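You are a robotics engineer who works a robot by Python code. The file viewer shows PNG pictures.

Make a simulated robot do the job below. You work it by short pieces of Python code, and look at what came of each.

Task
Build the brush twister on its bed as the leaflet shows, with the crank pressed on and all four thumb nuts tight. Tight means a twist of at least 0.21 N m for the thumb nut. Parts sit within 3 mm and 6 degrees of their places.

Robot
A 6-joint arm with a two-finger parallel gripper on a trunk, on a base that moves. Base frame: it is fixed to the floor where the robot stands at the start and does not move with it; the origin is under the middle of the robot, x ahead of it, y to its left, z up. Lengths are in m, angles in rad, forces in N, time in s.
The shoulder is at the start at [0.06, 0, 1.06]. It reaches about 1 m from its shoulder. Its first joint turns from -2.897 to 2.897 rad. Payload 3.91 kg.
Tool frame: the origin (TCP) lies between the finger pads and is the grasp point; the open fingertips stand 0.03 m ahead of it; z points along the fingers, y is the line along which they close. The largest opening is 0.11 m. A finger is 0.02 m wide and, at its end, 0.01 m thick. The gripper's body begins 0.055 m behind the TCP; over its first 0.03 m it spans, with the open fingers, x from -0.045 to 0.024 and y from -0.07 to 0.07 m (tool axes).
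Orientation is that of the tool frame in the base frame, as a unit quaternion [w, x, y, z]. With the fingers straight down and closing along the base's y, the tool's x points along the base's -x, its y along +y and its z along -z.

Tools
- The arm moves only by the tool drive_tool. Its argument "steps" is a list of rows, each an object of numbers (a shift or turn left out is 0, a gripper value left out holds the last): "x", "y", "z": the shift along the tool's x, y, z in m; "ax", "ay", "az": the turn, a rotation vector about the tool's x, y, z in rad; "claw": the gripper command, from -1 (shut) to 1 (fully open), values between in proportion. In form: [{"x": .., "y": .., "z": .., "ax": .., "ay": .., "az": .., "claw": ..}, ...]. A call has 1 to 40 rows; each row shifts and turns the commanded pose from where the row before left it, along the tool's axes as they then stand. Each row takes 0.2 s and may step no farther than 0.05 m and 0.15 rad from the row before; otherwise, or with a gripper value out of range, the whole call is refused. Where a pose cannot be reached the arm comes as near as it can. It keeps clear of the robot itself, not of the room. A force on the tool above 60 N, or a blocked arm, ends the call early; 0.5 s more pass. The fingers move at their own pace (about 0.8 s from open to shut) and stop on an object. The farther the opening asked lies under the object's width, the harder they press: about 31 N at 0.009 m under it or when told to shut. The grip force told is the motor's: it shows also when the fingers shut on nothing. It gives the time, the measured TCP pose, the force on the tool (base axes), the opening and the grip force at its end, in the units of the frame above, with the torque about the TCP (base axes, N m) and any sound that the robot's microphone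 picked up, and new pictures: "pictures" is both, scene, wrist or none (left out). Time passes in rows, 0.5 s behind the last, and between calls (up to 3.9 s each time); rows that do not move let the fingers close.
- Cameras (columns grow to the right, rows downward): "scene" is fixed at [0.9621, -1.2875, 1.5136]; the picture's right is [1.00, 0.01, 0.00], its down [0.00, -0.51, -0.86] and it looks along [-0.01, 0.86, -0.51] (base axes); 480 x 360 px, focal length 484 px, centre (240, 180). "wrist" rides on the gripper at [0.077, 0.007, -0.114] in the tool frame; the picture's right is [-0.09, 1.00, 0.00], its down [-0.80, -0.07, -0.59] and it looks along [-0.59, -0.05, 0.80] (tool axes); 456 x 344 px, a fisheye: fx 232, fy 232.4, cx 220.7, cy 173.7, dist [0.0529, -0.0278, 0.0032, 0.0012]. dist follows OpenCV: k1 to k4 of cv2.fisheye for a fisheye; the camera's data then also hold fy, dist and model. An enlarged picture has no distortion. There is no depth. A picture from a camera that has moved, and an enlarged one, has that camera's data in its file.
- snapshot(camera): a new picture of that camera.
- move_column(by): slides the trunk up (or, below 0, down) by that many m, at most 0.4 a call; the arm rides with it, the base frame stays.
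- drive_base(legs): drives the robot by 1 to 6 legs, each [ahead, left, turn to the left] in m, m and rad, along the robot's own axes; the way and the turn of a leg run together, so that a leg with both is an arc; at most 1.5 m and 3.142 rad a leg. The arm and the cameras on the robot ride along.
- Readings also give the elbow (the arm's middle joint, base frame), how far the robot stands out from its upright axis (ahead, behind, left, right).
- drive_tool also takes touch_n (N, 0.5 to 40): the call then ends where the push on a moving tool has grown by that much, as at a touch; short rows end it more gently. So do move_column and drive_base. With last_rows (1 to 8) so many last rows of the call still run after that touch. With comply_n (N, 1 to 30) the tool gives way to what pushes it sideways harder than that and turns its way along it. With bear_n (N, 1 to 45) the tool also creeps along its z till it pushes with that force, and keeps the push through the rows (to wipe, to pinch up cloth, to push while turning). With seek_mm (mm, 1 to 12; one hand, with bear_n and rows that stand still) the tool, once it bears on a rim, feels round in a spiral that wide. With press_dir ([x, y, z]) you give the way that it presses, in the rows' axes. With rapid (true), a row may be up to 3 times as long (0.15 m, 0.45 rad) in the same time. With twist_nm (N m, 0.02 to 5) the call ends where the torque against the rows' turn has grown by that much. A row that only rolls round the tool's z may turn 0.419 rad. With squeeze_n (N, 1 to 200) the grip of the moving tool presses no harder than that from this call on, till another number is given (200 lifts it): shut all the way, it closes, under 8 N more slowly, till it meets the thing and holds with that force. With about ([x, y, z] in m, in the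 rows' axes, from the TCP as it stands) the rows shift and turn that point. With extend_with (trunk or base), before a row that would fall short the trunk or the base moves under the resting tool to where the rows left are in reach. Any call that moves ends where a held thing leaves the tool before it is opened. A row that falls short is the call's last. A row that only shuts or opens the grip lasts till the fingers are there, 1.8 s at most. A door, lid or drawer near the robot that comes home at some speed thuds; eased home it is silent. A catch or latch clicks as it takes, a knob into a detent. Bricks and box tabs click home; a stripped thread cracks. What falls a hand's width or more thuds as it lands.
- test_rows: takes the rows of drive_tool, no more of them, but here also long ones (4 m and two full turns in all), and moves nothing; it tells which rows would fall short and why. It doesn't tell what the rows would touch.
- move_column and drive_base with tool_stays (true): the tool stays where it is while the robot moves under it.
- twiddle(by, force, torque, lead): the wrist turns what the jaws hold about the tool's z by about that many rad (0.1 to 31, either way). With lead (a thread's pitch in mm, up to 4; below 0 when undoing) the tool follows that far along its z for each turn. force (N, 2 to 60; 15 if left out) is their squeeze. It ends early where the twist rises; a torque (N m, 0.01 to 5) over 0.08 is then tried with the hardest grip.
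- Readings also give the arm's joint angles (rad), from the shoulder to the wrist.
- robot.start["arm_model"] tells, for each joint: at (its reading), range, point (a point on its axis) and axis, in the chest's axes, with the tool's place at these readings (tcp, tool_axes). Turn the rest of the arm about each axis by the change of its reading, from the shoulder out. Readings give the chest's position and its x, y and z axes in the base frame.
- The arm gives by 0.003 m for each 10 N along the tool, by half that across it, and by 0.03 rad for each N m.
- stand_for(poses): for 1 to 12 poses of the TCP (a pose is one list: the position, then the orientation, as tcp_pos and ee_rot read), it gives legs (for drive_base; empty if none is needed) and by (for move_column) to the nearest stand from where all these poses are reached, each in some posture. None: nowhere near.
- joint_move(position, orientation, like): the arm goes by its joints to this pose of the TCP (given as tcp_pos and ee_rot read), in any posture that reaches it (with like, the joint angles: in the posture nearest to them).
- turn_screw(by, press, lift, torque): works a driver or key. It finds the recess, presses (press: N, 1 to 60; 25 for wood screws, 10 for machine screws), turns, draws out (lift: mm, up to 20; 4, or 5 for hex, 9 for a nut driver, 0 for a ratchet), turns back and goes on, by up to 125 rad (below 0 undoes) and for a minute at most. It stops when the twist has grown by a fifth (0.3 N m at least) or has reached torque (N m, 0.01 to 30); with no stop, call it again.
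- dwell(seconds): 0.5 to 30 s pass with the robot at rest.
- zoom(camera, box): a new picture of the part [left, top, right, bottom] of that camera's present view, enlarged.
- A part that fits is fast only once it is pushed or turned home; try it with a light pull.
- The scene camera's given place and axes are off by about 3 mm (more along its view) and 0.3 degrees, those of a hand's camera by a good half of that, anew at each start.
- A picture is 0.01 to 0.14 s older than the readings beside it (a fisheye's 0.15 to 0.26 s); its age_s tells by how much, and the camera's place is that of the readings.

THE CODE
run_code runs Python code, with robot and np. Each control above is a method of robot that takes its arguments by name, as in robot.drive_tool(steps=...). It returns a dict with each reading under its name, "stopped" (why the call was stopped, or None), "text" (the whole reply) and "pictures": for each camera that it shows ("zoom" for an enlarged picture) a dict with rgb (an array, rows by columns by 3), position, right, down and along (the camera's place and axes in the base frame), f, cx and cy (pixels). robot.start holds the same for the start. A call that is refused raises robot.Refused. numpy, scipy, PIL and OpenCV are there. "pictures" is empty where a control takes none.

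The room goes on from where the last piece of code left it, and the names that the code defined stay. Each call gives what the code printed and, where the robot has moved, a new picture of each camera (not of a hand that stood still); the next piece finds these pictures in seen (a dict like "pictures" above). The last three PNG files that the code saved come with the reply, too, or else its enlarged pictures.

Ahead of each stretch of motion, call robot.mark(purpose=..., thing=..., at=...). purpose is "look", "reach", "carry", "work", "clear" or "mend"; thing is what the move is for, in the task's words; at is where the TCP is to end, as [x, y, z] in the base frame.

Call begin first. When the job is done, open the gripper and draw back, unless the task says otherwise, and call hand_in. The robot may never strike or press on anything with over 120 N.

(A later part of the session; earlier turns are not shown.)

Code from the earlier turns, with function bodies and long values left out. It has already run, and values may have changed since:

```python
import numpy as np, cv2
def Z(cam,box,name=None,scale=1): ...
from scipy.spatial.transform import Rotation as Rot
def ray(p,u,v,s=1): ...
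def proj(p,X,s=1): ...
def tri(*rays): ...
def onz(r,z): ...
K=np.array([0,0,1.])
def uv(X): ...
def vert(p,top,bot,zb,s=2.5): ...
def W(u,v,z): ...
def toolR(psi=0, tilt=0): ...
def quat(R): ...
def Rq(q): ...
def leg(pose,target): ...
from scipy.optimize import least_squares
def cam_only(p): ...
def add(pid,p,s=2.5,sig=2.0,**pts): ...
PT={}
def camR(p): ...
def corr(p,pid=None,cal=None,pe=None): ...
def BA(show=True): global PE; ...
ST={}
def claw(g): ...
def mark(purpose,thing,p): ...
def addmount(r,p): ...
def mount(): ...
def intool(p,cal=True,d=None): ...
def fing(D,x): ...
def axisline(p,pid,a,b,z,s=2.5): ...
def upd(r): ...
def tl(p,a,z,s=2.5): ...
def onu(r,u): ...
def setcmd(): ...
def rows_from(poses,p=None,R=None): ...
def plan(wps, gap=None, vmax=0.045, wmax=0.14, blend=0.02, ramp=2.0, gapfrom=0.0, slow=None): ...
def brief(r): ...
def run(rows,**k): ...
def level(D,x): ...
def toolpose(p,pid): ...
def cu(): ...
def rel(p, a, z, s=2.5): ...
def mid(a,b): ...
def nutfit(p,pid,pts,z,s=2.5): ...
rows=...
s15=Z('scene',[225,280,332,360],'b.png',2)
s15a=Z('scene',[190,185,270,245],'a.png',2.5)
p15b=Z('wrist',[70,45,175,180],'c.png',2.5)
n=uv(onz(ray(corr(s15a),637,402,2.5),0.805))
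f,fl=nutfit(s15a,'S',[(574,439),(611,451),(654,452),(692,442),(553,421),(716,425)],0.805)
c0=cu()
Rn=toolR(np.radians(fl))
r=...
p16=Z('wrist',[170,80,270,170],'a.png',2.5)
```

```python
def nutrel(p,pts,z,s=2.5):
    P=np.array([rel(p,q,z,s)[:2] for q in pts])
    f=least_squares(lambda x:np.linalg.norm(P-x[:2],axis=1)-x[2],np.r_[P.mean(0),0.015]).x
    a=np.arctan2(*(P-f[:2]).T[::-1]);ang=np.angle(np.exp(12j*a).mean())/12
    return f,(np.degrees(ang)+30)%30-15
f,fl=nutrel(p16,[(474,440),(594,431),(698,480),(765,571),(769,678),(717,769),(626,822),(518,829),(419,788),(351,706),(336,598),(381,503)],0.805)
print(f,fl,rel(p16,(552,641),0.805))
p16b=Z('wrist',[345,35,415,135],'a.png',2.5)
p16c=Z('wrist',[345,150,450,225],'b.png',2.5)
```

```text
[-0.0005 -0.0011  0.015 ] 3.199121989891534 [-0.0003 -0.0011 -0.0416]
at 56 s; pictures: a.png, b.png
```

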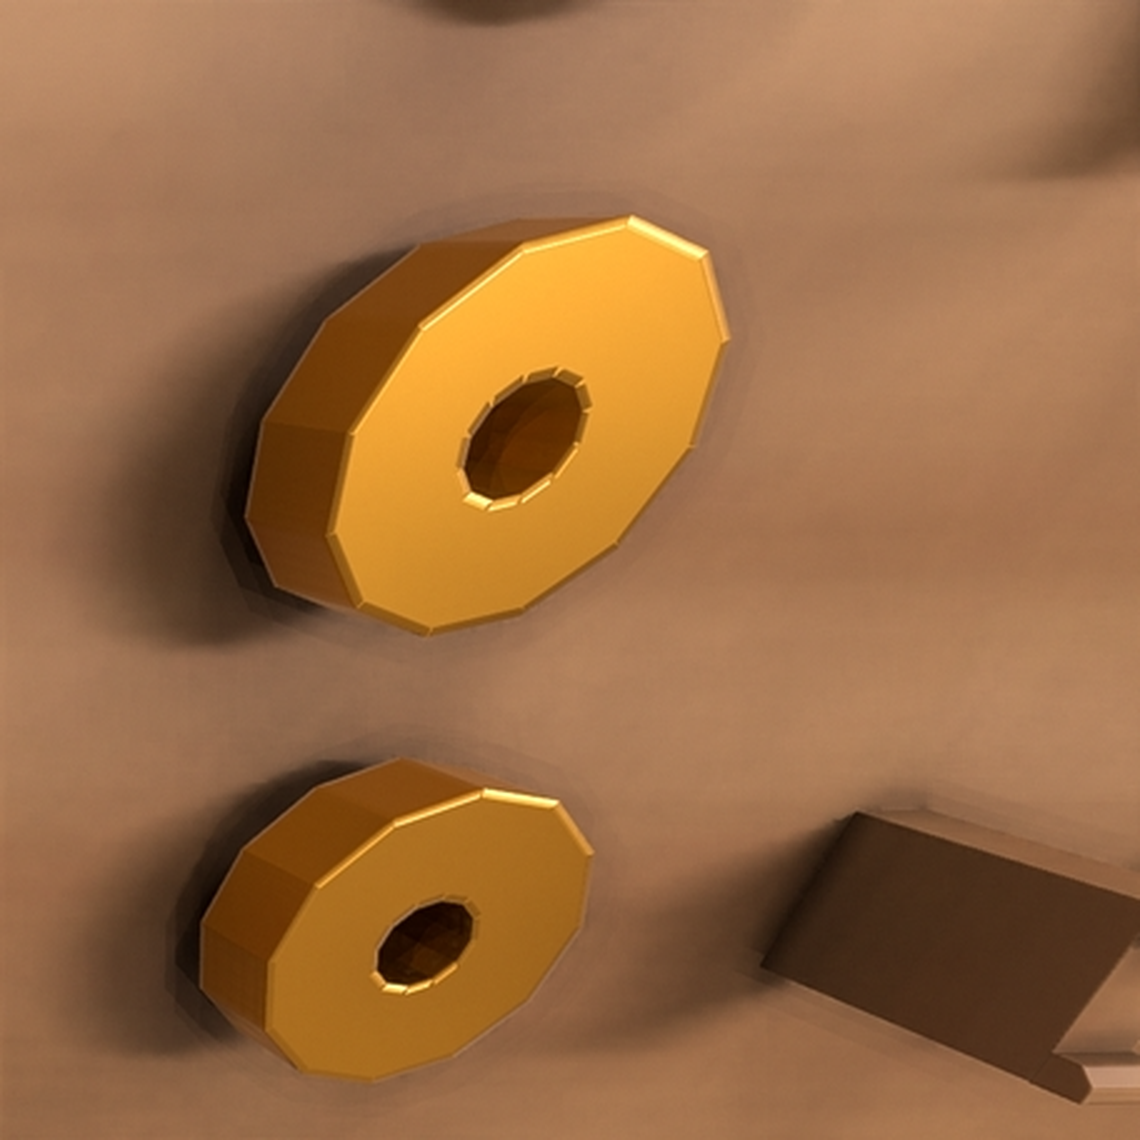

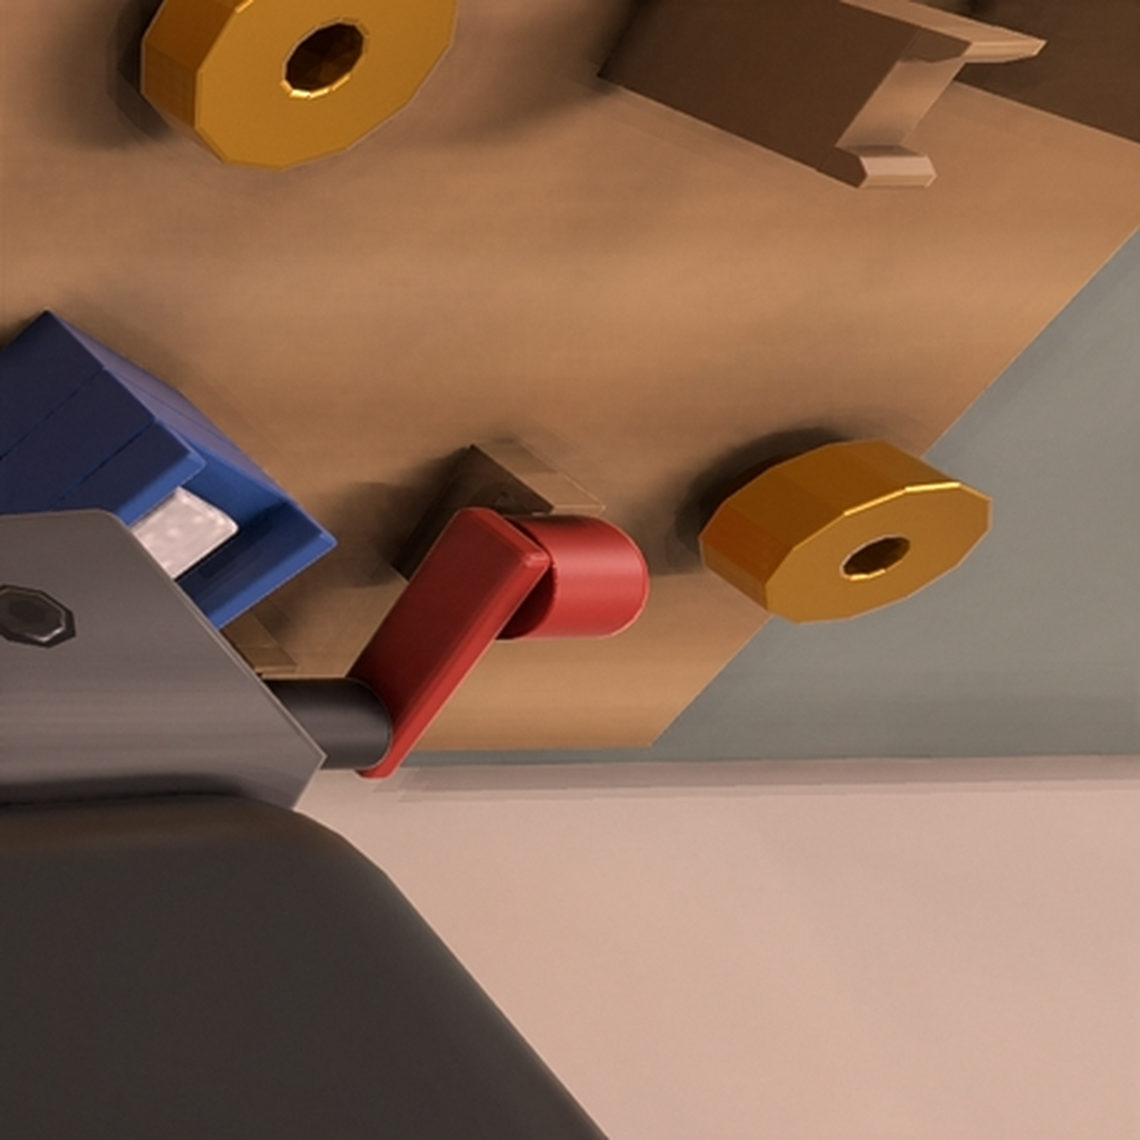

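```python
add('w16',p16b,nut3=(525,439),nut2=(427,944));add('w16',p16c,nut1=(877,556),bl4b=(48,312),bl4=(192,456),bl1=(336,542))
print('nut2',nutfit(p16b,'w16',[(315,885),(394,822),(484,790),(558,800),(593,854),(580,926),(530,997),(455,1055),(373,1081),(303,1074),(266,1033),(271,961)],0.805))
print('nut3',nutfit(p16b,'w16',[(349,433),(420,328),(521,249),(631,215),(708,252),(730,342),(694,449),(618,546),(525,612),(428,636),(358,606),(329,533)],0.805))
c0=cu();mark('reach','thumb nut',(0.900,0.330,0.824))
r=run(plan([(c0+[-0.0003,-0.001,-0.0225],None)],vmax=0.014,ramp=1)+[{},{'claw':-1}])
p17=Z('wrist',[170,90,270,180],'a.png',2.5)
```

```text
nut2 (array([0.7644, 0.3142, 0.0149]), np.float64(-9.06122538172))
nut3 (array([0.7767, 0.2708, 0.0149]), np.float64(11.792448086351769))
t 57.6 uvz [0.8998 0.3295 0.8241] -cmd [ 0.5 -0.1  0.6] psi 3.43 lean 0.04 0.11 F [-0.5  0.  -0.2] T [-0.02 -0.03  0.01] gap 0.0284 grip 30.6 j7 -0.166 stop None ['mean force: [0.18, 0.09, 0.08]']
at 58 s; pictures: scene, wrist, a.png
```

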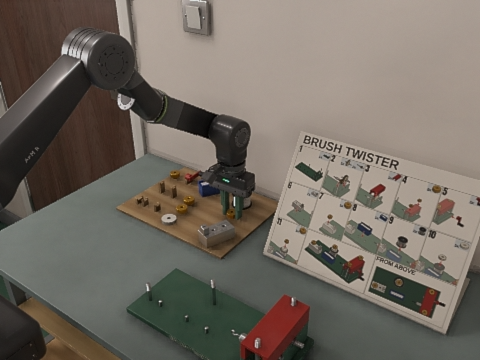

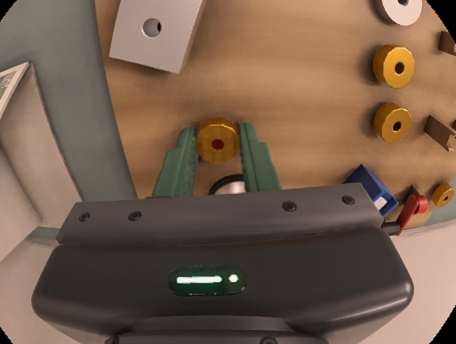

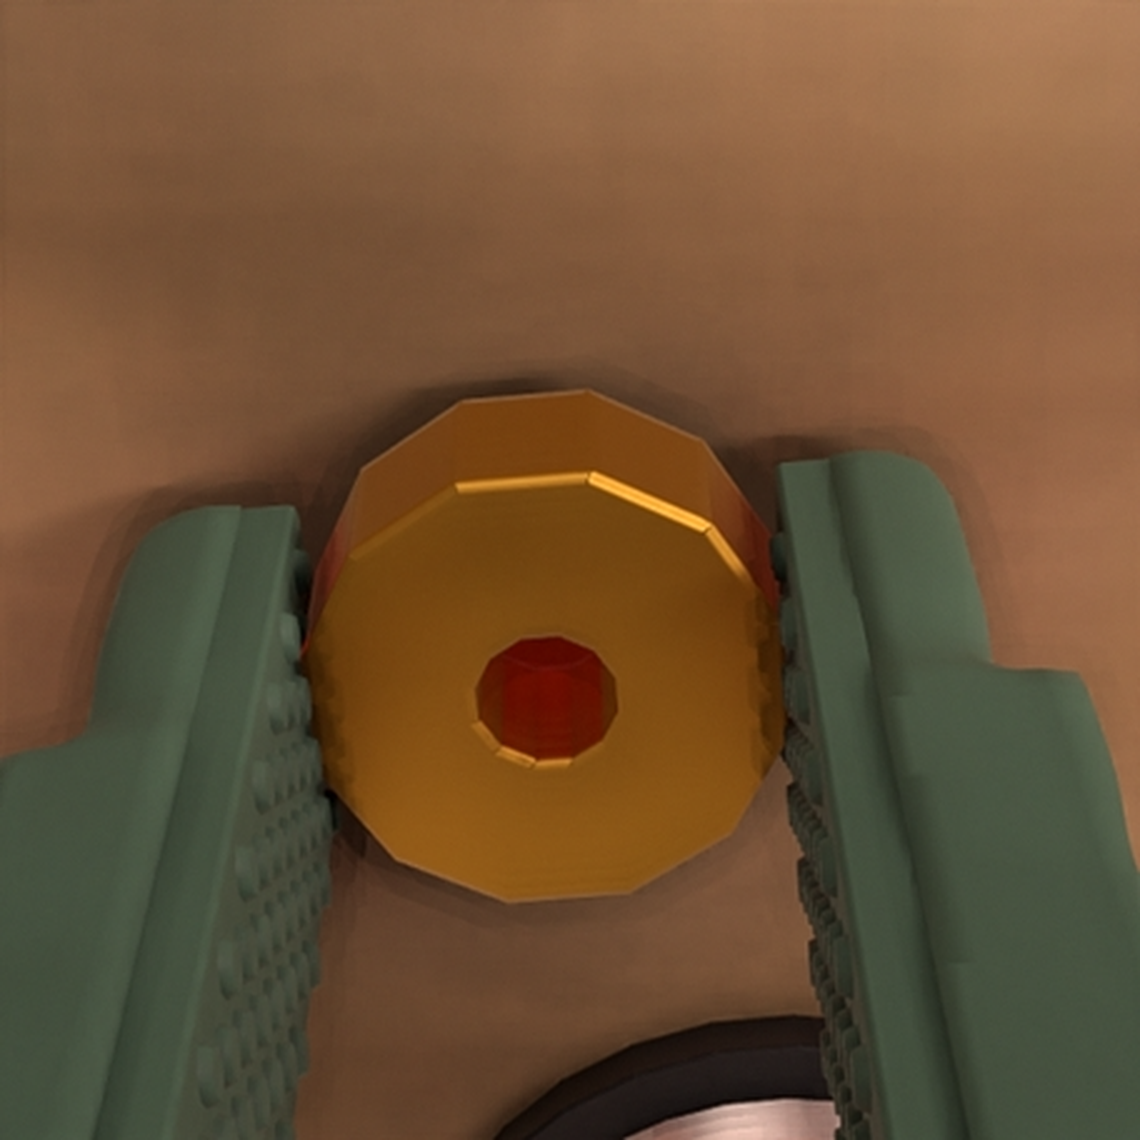

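```python
def nuttool(p,pts,z,s=2.5):
    P=np.array([tl(p,q,z,s)[:2] for q in pts])
    return least_squares(lambda x:np.linalg.norm(P-x[:2],axis=1)-x[2],np.r_[P.mean(0),0.015]).x
print(nuttool(p17,[(455,485),(590,472),(710,526),(731,834),(632,893),(510,902),(396,859),(349,556)],0.0191),tl(p17,(545,700),0.0191))
c0=cu();sR=uv(PT['studR']);R1=toolR(np.radians(105))
mark('carry','thumb nut',(sR[0],sR[1],0.962))
rows=plan([((c0[0],c0[1],0.87),None,0.025),((0.93,0.26,0.925),toolR(np.radians(15))),((1.19,0.09,0.975),toolR(np.radians(98))),((sR[0],sR[1],0.975),R1,0.03),((sR[0],sR[1],0.962),R1,0.015)])
print(len(rows),robot.test_rows(steps=rows)['text'])
r=run(rows)
p18=Z('wrist',[150,60,290,180],'a.png',2.5)
s18=Z('scene',[245,265,325,325],'b.png',2)
```

```text
[0.0003 0.0001 0.0149] [ 0.0004 -0.0001  0.0191]
19 every row is in reach
t 62.0 uvz [1.2309 0.0736 0.9606] -cmd [ 2.3  0.1 -1.4] psi 104.85 lean -0.01 0.18 F [-0.5  0.2 -0.7] T [-0.01 -0.03  0.  ] gap 0.0284 grip 31.5 j7 -2.583 stop None []
at 62 s; pictures: scene, wrist, a.png, b.png
```

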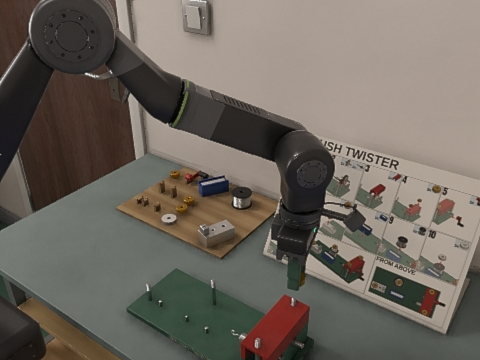

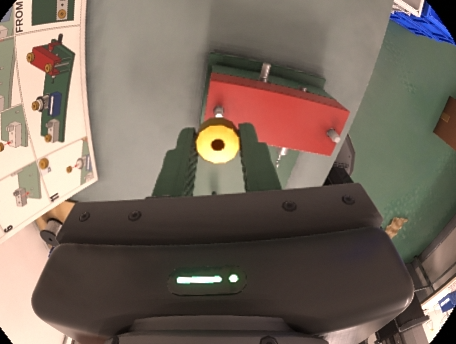

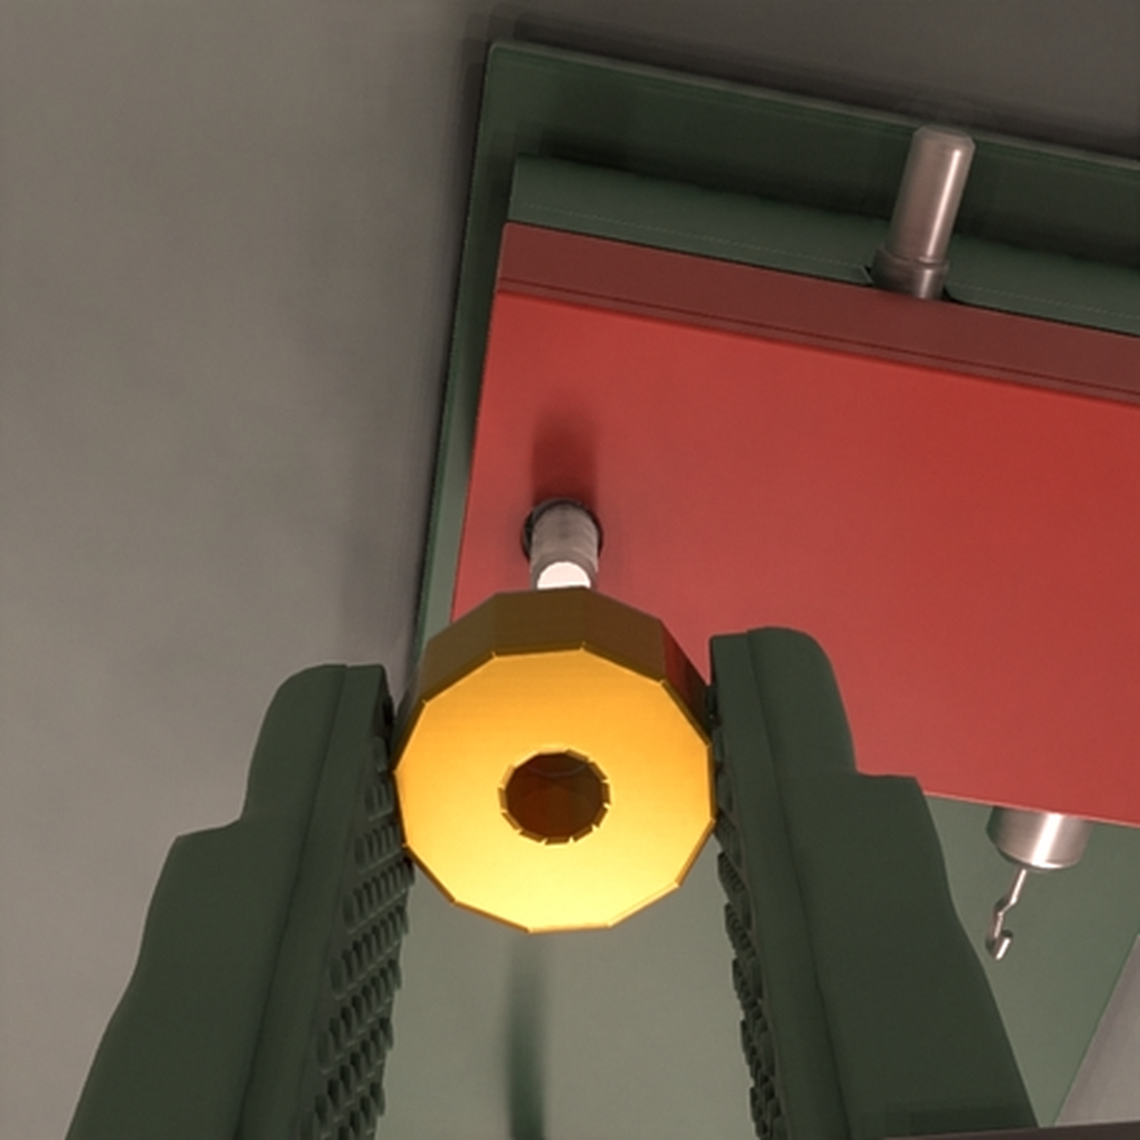

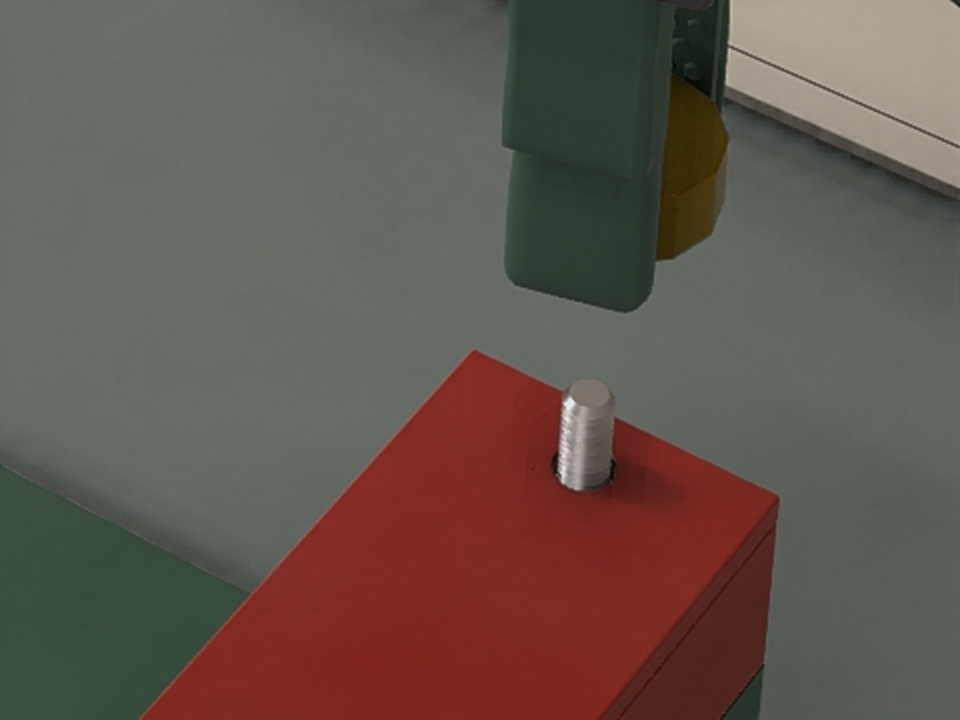

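```python
p18b=Z('wrist',[200,95,240,135],'a.png',2)
p18c=Z('wrist',[245,55,355,160],'b.png',2.5)
```

```text
at 62 s; pictures: a.png, b.png
```

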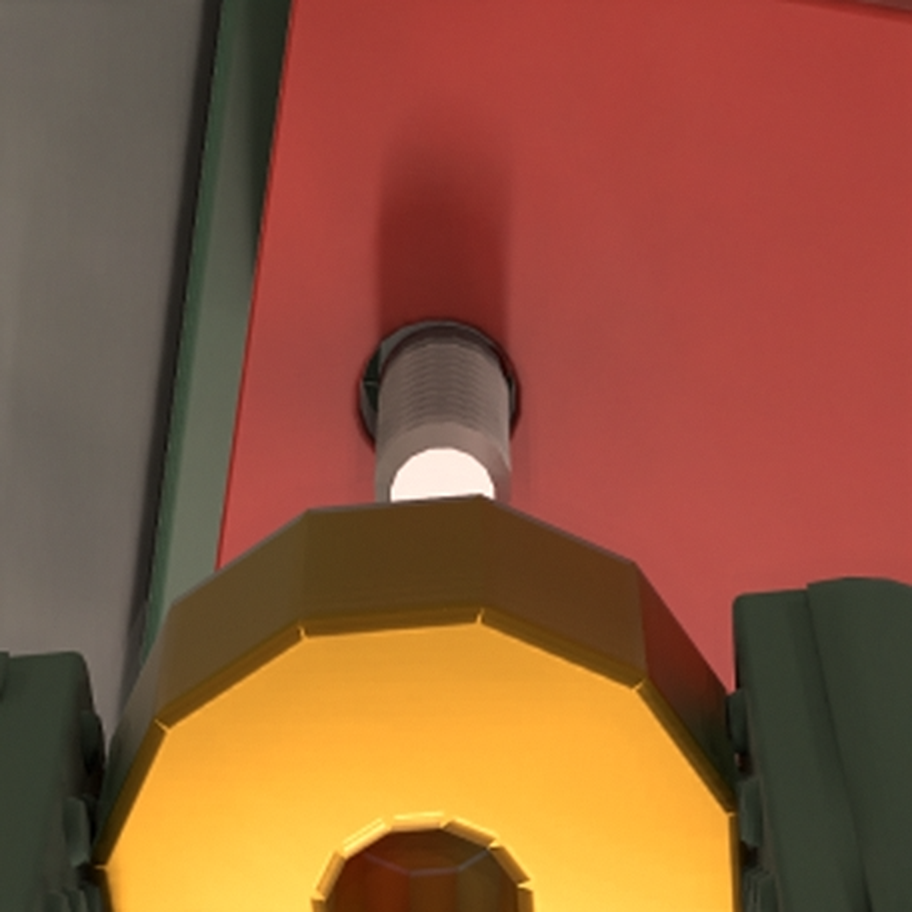

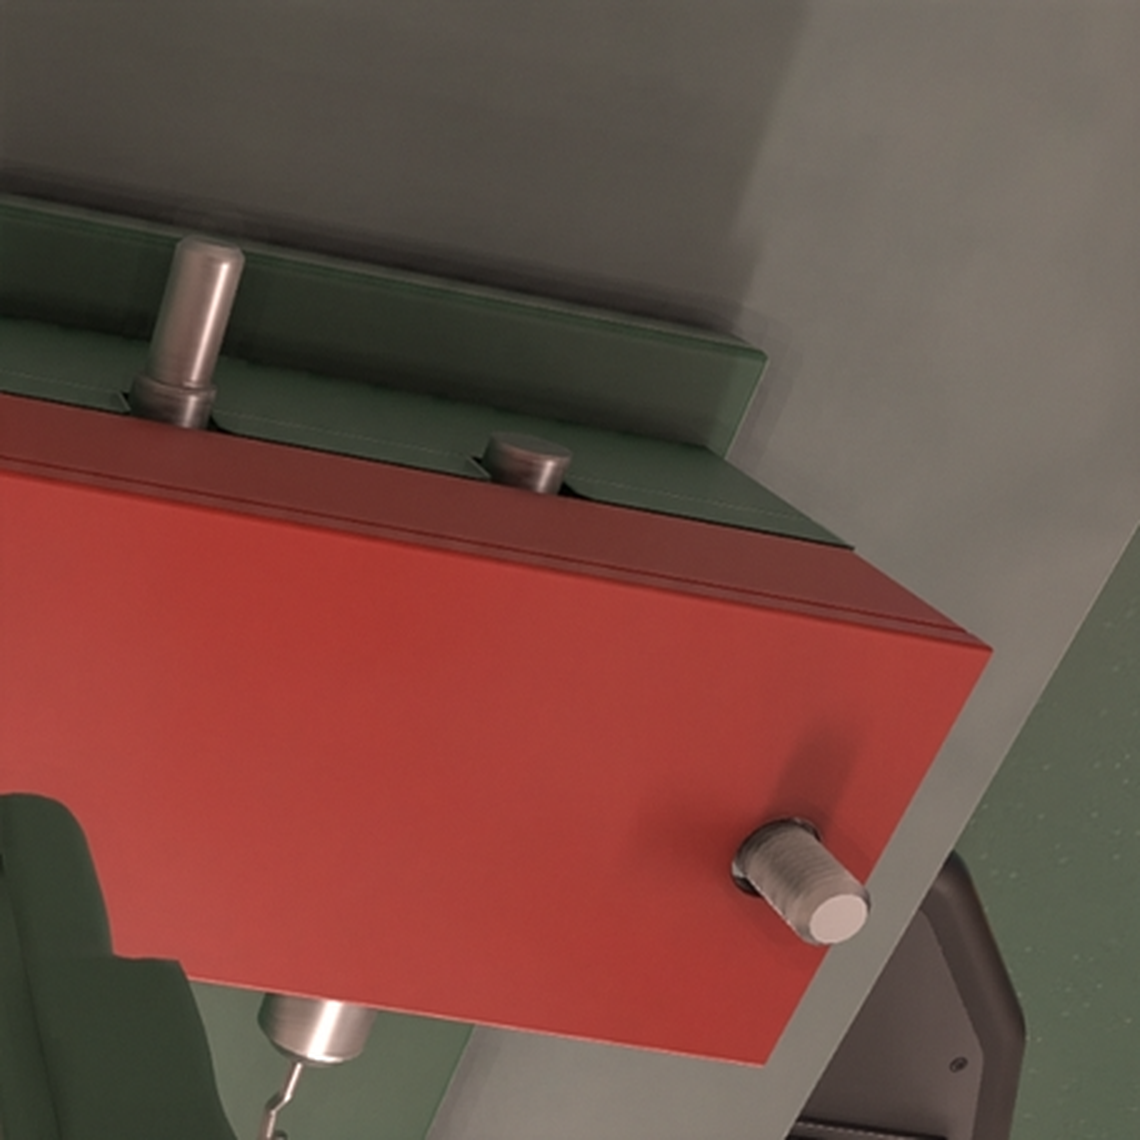

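```python
add('w18',p18b,s=2,sig=3,studR=(442,497))
add('w18',p18c,studN=(838,919),shaft=(209,250),cFR=(992,650),cFL=(764,1064))
add('w18',p18,bedBR=(490,43),cBR=(494,293))
add('S',s15,s=2,cFR=(386,709),cFL=(139,571),cBR=(762,240),shaft=(695,597),studN=(295,535),studR=(620,162))
BA(show=['studN','studR','shaft','cFR','cFL','cBR','bedBR','nut1','nut2','nut3','bl1','bl2','bl3','bl4'])
tp,tR=toolpose(p18b,'w18');print('tool',uv(tp),uv(tR[:,2]))
print((uv(PT['studR'])-uv(tp+tR@np.array([0.0003,0,0.036])))*1e3)
```

```text
rms 0.46 S [-0.5561  0.5147  0.425   1.5608 -4.5752  0.0051] 
W [0.9161 1.29   1.5976 1.9109 3.3691 3.5639] +- [0.1547 0.2523 0.6123 0.8443 0.6086 0.7209]
outl []
nut1 [0.6365 0.3993 0.804 ] [0.8 1.7 1.1]
nut2 [0.7653 0.3146 0.8044] [0.4 0.4 0.7]
nut3 [0.7777 0.2714 0.8044] [0.3 0.3 0.6]
bl1 [0.7462 0.3777 0.8226] [0.7 2.6 1.8]
bl2 [0.7884 0.4446 0.8237] [0.4 0.7 1. ]
bl3 [0.8155 0.4277 0.8255] [0.4 0.5 0.9]
bl4 [0.7728 0.3621 0.8225] [0.6 2.1 1.7]
studR [1.229  0.0737 0.8908] [0.3 0.4 0.7]
studN [ 1.229  -0.0426  0.8906] [0.3 0.3 0.7]
bedBR [1.2688 0.0914 0.7925] [0.4 0.5 1. ]
shaft [1.2735 0.032  0.8341] [0.4 0.4 0.9]
cFR [ 1.2556 -0.0538  0.8747] [0.5 0.4 0.8]
cFL [ 1.2023 -0.0542  0.8745] [0.5 0.4 0.8]
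cBR [1.2553 0.0859 0.8748] [0.4 0.5 1. ]
{'w3': [0.6, 1.2, -0.2, 0.4, -0.1, 0.9], 'w5': [-0.5, -0.2, -0.7, -0.0, 0.6, -0.5], 'w7': [-0.8, 0.7, -0.1, 0.2, 0.1, 0.0], 'w9': [0.7, 0.1, 0.1, -0.5, -0.6, 1.1]}
tool [1.2307 0.0743 0.9621] [ 0.0007  0.0025 -1.    ]
[ -1.9976  -0.8211 -35.2595]
at 62 s; pictures: none, as the robot has not moved
```

```python
def locate(obs,show=True):
    # obs: list of (picture, scale, {name: pixel}); refines the tool's pose against known points
    p0,R0_=ST['p'].copy(),ST['R'].copy()
    def res(x):
        R=Rot.from_rotvec(x[3:]).as_matrix()@R0_;out=[x/[.0006,.0006,.0006,.0008,.0008,.0008]]
        for p,s,pts in obs:
            t=intool(p)
            for n,q in pts.items(): out.append((proj(t,R.T@(PT[n]-p0-x[:3]),s)-q)/2.0)
        return np.concatenate(out)
    s=least_squares(res,np.zeros(6),x_scale=1e-3);x=s.x
    tp,tR=p0+x[:3],Rot.from_rotvec(x[3:]).as_matrix()@R0_
    if show: print('located',uv(tp),'corr mm',(uv(x[:3])*1e3).round(2),'res',s.fun[6:].round(1))
    return tp,tR
def predict(p,names,s=2.5):
    t=intool(p);return {n:proj(t,ST['R'].T@(PT[n]-ST['p']),s).round(0).tolist() for n in names}
c0=cu();mark('carry','thumb nut',(1.229,0.0737,0.931))
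r=run(plan([(c0+[-0.0017,-0.0007,-0.015],None),(c0+[-0.0017,-0.0007,-0.031],None)],vmax=0.016,ramp=1,blend=0.004))
p19=Z('wrist',[190,60,380,200],'a.png',2.5);print(predict(p19,['studN','cFR','cBR','shaft','cFL']))
s19=Z('scene',[262,277,322,322],'b.png',2)
```

```text
t 63.9 uvz [1.2276 0.073  0.9316] -cmd [0.7 0.2 0.6] psi 105.22 lean -0.06 0.17 F [ 0.8 -0.1 -1.2] T [0.02 0.01 0.01] gap 0.0284 grip 30.8 j7 -2.588 stop None []
{'studN': [856.0, 744.0], 'cFR': [961.0, 562.0], 'cBR': [94.0, 405.0], 'shaft': [431.0, 288.0], 'cFL': [793.0, 829.0]}
at 64 s; pictures: scene, wrist, a.png, b.png
```

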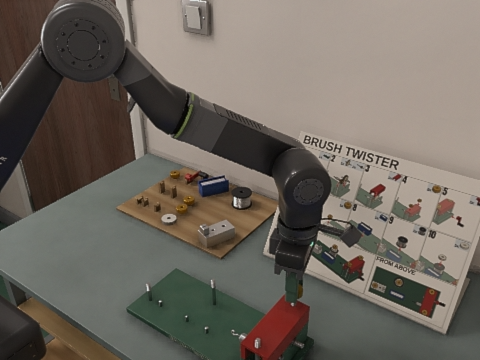

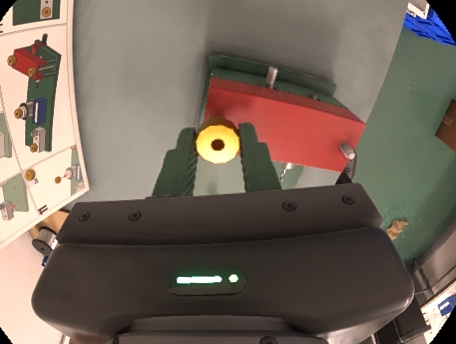

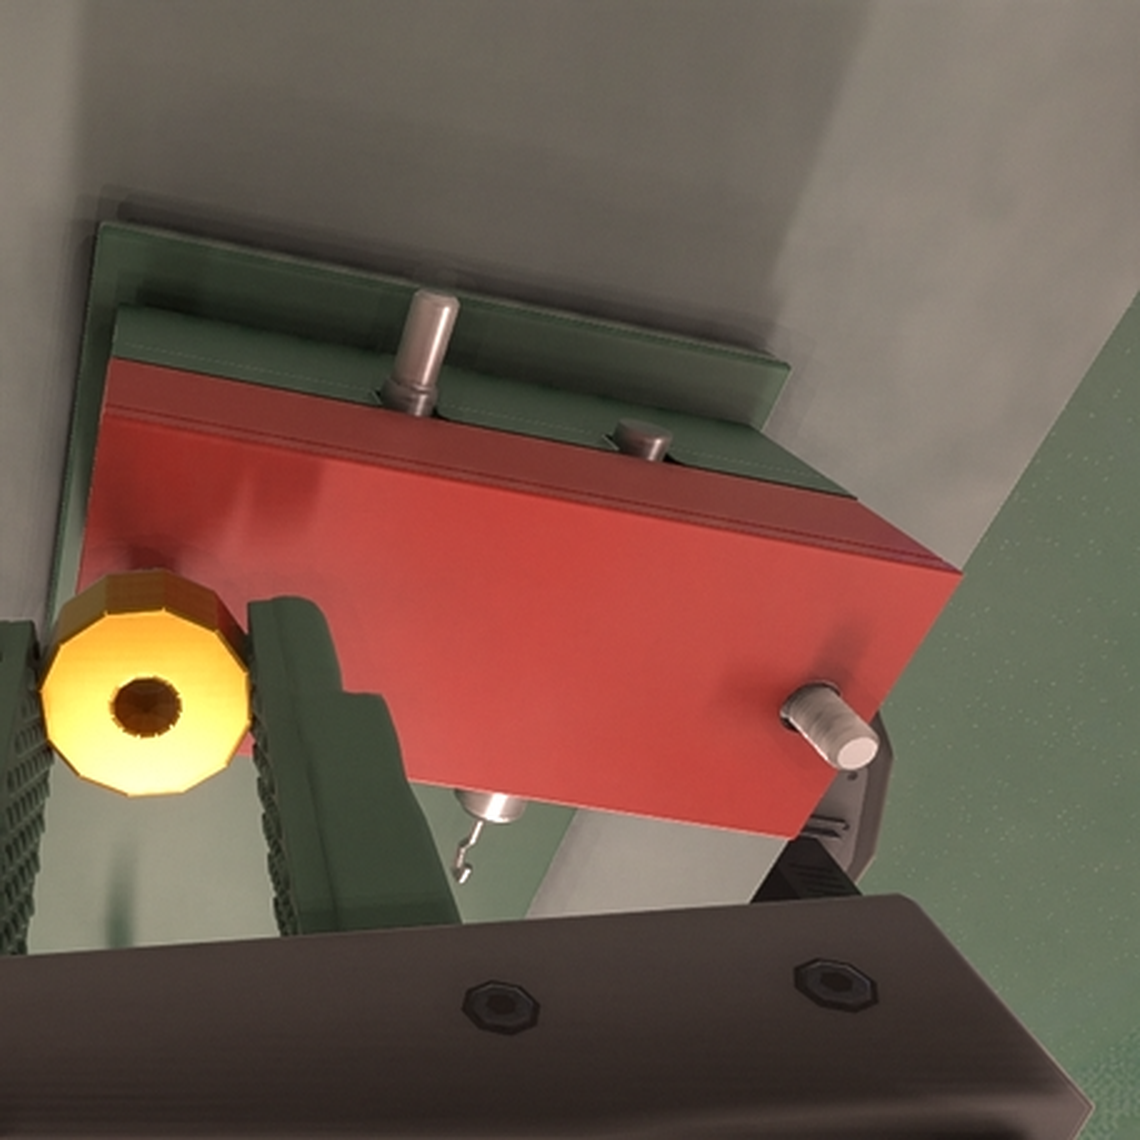

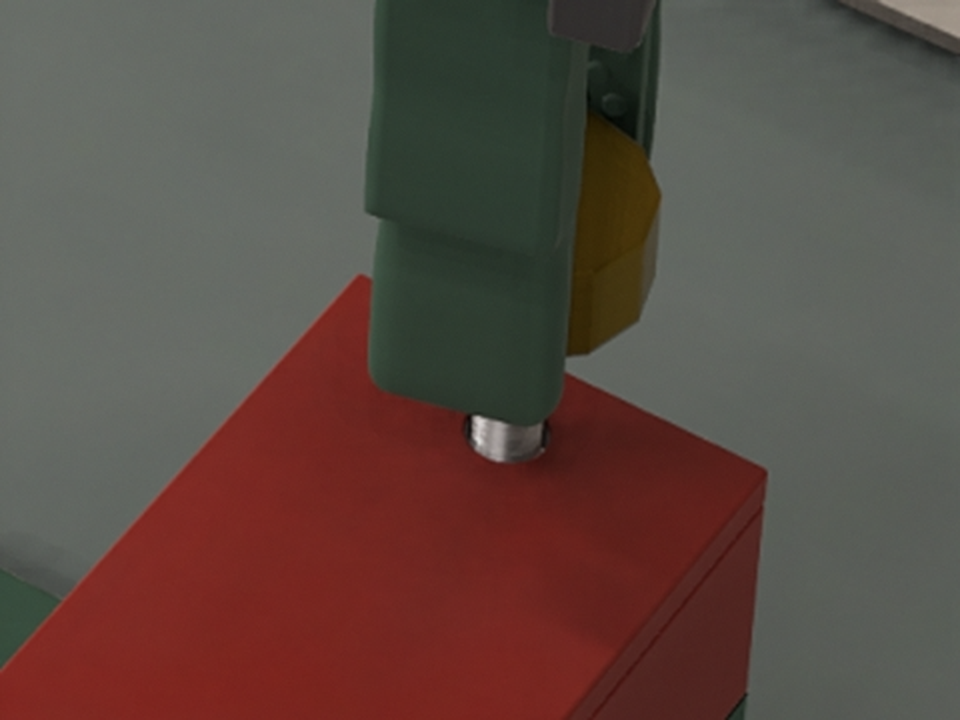

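```python
tp,tR=locate([(p19,2.5,dict(studN=(856,752),cFR=(962,573),cBR=(101,416),shaft=(435,299),cFL=(795,839),bedBR=(100,223)))])
d=uv(PT['studR'])-uv(tp+tR@np.array([0.0003,0,0.0362]));print(d*1e3)
```

```text
located [1.229  0.074  0.9313] corr mm [ 1.35  0.93 -0.3 ] res [ 0.9  0.6  0.  -0.6 -0.8 -0.1 -0.2 -0.6 -0.2 -1.3 -0.4  0.8]
[-0.2183 -0.4548 -4.2548]
at 64 s; pictures: none, as the robot has not moved
```

```python
c0=cu();mark('carry','thumb nut',(1.229,0.0737,0.921))
r=run(plan([(c0+[-0.0001,-0.0003,-0.002],None),(c0+[-0.0001,-0.0003,-0.018],None)],vmax=0.003,ramp=1,blend=0.001),touch_n=5)
p20=Z('wrist',[190,60,380,200],'a.png',2.5);print(predict(p20,['studN','cFR','cBR','shaft','cFL','bedBR']))
s20=Z('scene',[262,277,322,322],'b.png',2)
```

```text
t 65.8 uvz [1.228  0.0716 0.9181] -cmd [ 1.2 -0.9  5.1] psi 105.23 lean 0.00 -0.02 F [-0.5 -2.1 -0.4] T [-0.08 -0.04  0.04] gap 0.0284 grip 31.2 j7 -2.588 stop stopped in row 7: the force on the tool changed by as much as was asked; the commanded pose now lies on the row's line, as far along as the tool got ["stopped in row 7: the force on the tool changed by as much as was asked; the commanded pose now lies on the row's line, as far along as the tool got"]
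  (cmd reset to measured)
{'studN': [889.0, 789.0], 'cFR': [999.0, 596.0], 'cBR': [78.0, 433.0], 'shaft': [437.0, 304.0], 'cFL': [817.0, 872.0], 'bedBR': [82.0, 227.0]}
at 66 s; pictures: scene, wrist, a.png, b.png
```

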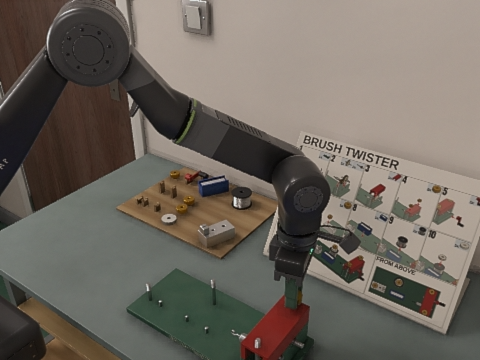

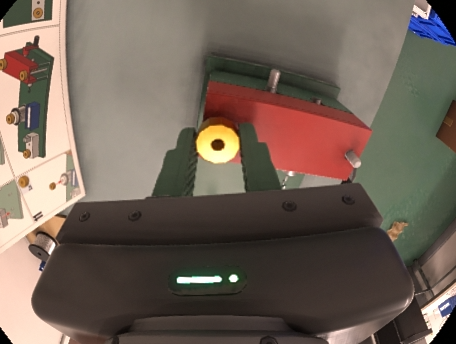

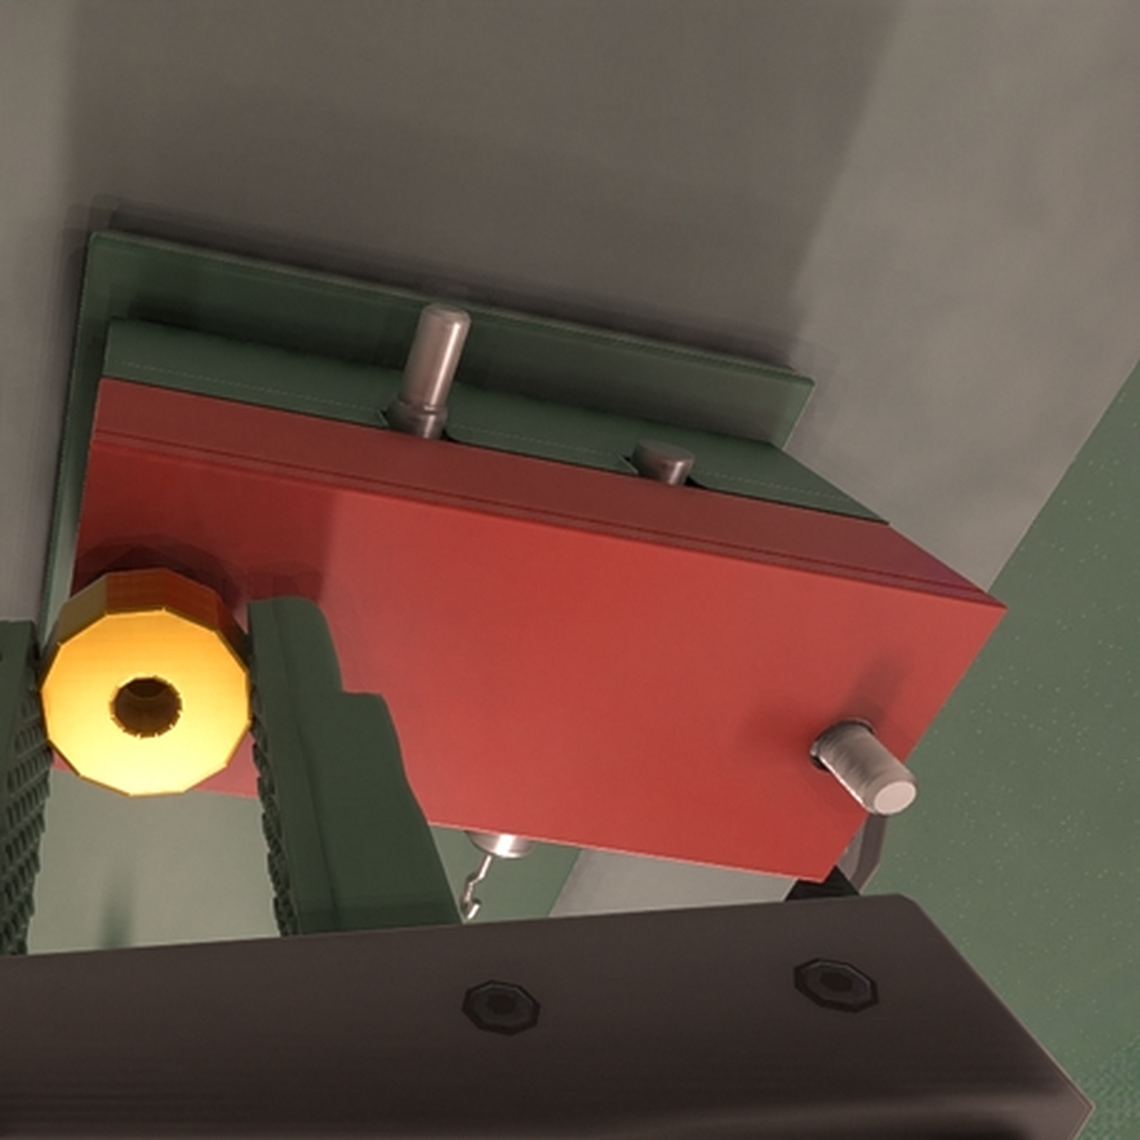

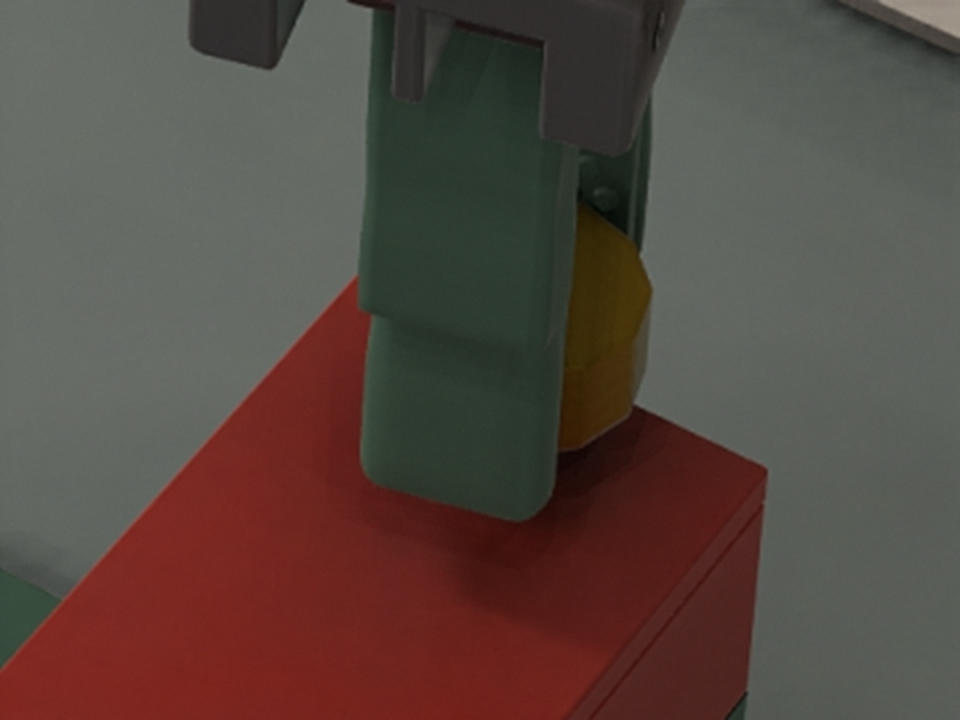

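```python
tp,tR=locate([(p20,2.5,dict(studN=(894,796),cFR=(1006,606),cBR=(88,443),shaft=(444,314),cFL=(824,881),bedBR=(91,233)))])
mark('work','thumb nut',(1.229,0.0737,0.911))
r=upd(robot.twiddle(by=31,force=15,torque=0.32,lead=1.25));brief(r);setcmd()
s21=Z('scene',[262,277,322,322],'b.png',2)
```

```text
located [1.229  0.073  0.9177] corr mm [ 0.95  1.42 -0.42] res [ 0.7  0.9 -0.  -0.5 -0.3 -0.3 -0.1 -0.5 -0.7 -1.1 -1.   0.5]
t 126.3 uvz [1.2284 0.0728 0.9133] -cmd [ 0.3  1.2 -4.7] psi 164.52 lean 0.15 -0.30 F [-0.6  0.8  0.5] T [-0.02 -0.01  0.01] gap 0.0449 grip 0.0 j7 2.665 stop None ['mean force: [-0.27, -0.2, 0.11]', 'fingers rolled: 20.944', 'strokes: 7']
at 126 s; pictures: scene, wrist, b.png
```

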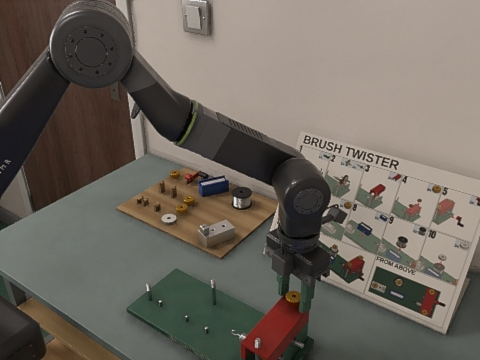

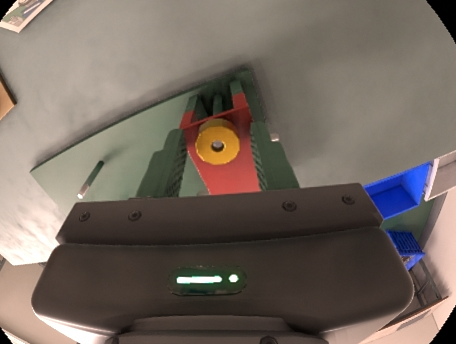

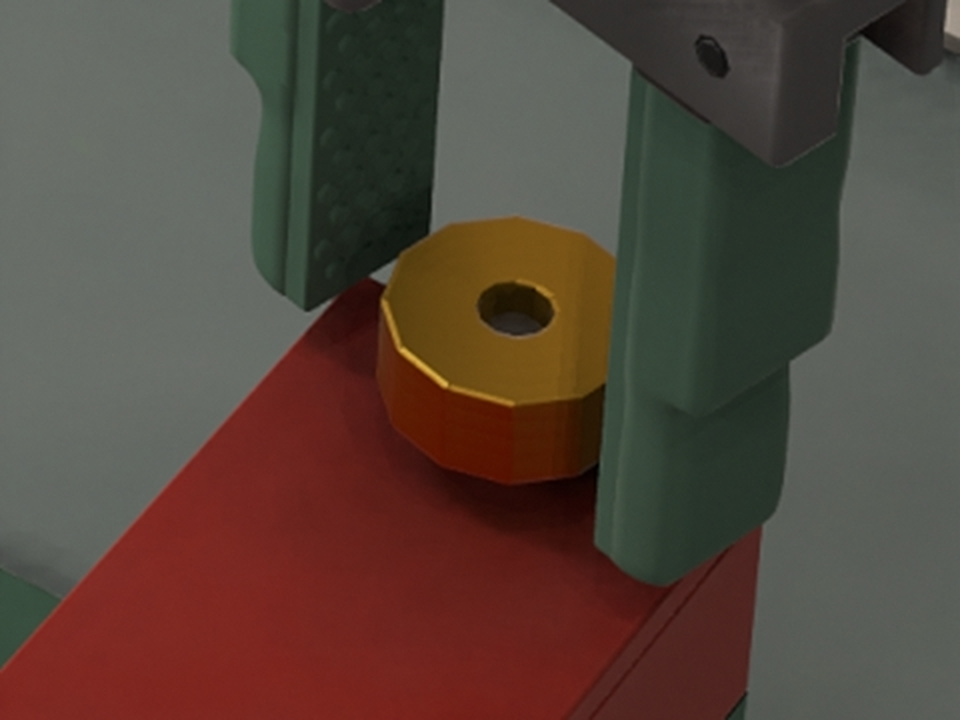

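```python
def nut_z(s,q,stud,sc=2):
    X,e=tri(ray(corr(s),*q,sc),(PT[stud],K));return X[2],e
print(nut_z(s21,(516,308),'studR'))
r=upd(robot.twiddle(by=25,force=15,torque=0.32,lead=1.25));brief(r);setcmd()
s22=Z('scene',[262,277,322,322],'b.png',2)
p22=Z('wrist',[170,90,270,180],'a.png',2)
```

```text
(np.float64(0.8943794374589941), [0.01, 0.01])
t 160.1 uvz [1.228  0.0739 0.9121] -cmd [-0.4  1.1 -1.3] psi -105.41 lean 0.11 -0.53 F [ 0.8  0.2 -0.7] T [0.01 0.01 0.  ] gap 0.0444 grip 0.0 j7 1.098 stop the twist at the wrist rose to the torque asked for ['mean force: [-0.55, -0.33, 0.31]', 'fingers rolled: 4.555', 'strokes: 4', 'stopped: the twist at the wrist rose to the torque asked for']
at 160 s; pictures: scene, wrist, b.png, a.png
```

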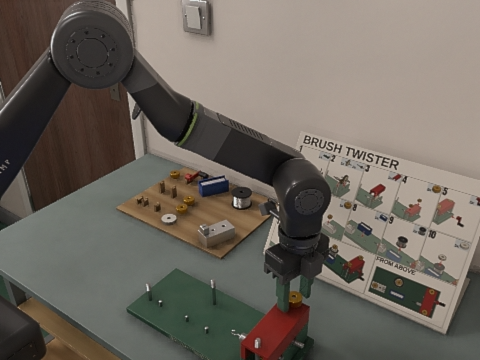

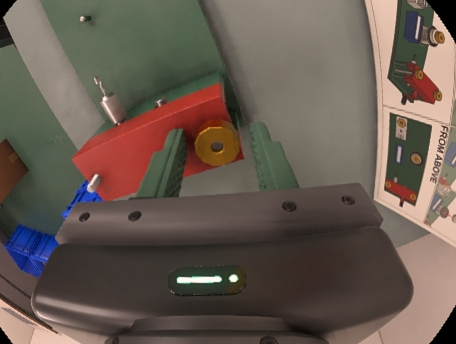

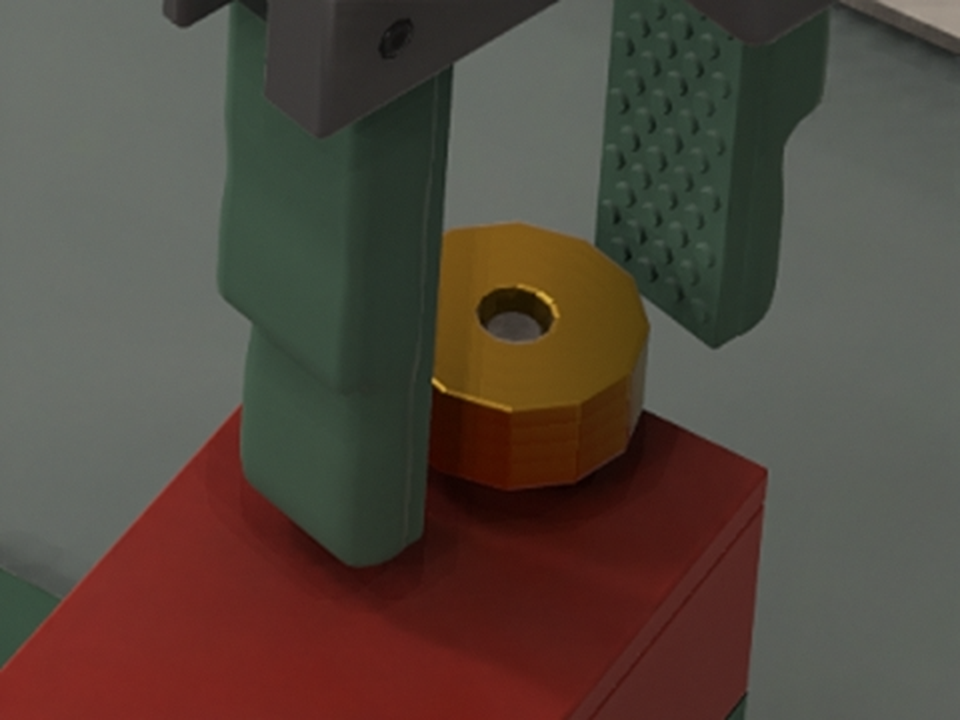

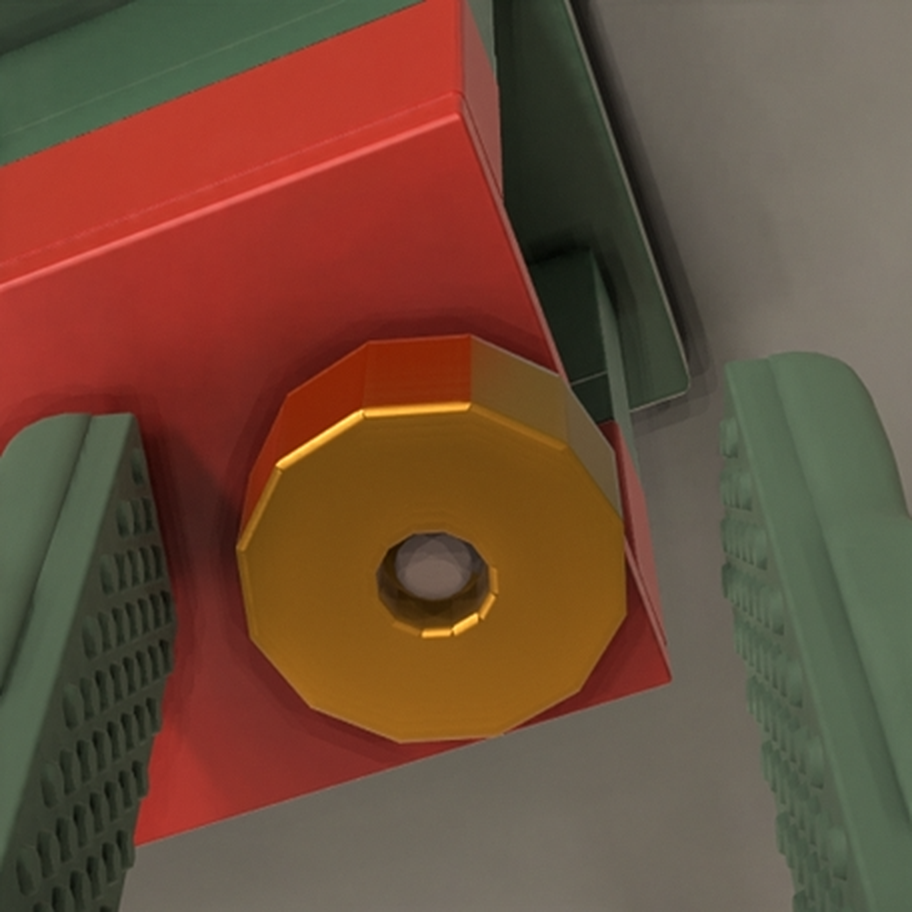

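```python
print(nut_z(s22,(517,315),'studR'))
c0=cu();n=uv(PT['nut3']);Rn=toolR(np.radians(11.8))
mark('reach','thumb nut',(n[0],n[1],0.846))
rows=plan([((c0[0],c0[1],0.945),None,0.025),((1.16,0.09,0.955),toolR(np.radians(-88))),((0.82,0.25,0.90),toolR(np.radians(8))),((n[0],n[1],0.88),Rn,0.035),((n[0],n[1],0.846),Rn,0.02)],gap=0.043,gapfrom=0.3)
print(len(rows),robot.test_rows(steps=rows)['text'])
r=run(rows)
p23=Z('wrist',[170,80,270,170],'a.png',2.5)
```

```text
(np.float64(0.8933452705269658), [0.07, 0.07])
21 every row is in reach
t 165.4 uvz [0.7794 0.271  0.845 ] -cmd [ 1.7 -0.4 -1. ] psi 12.01 lean 0.31 0.12 F [-0.3 -0.5  0. ] T [-0.01  0.03  0.02] gap 0.0431 grip 0.0 j7 -0.119 stop None []
at 165 s; pictures: scene, wrist, a.png
```

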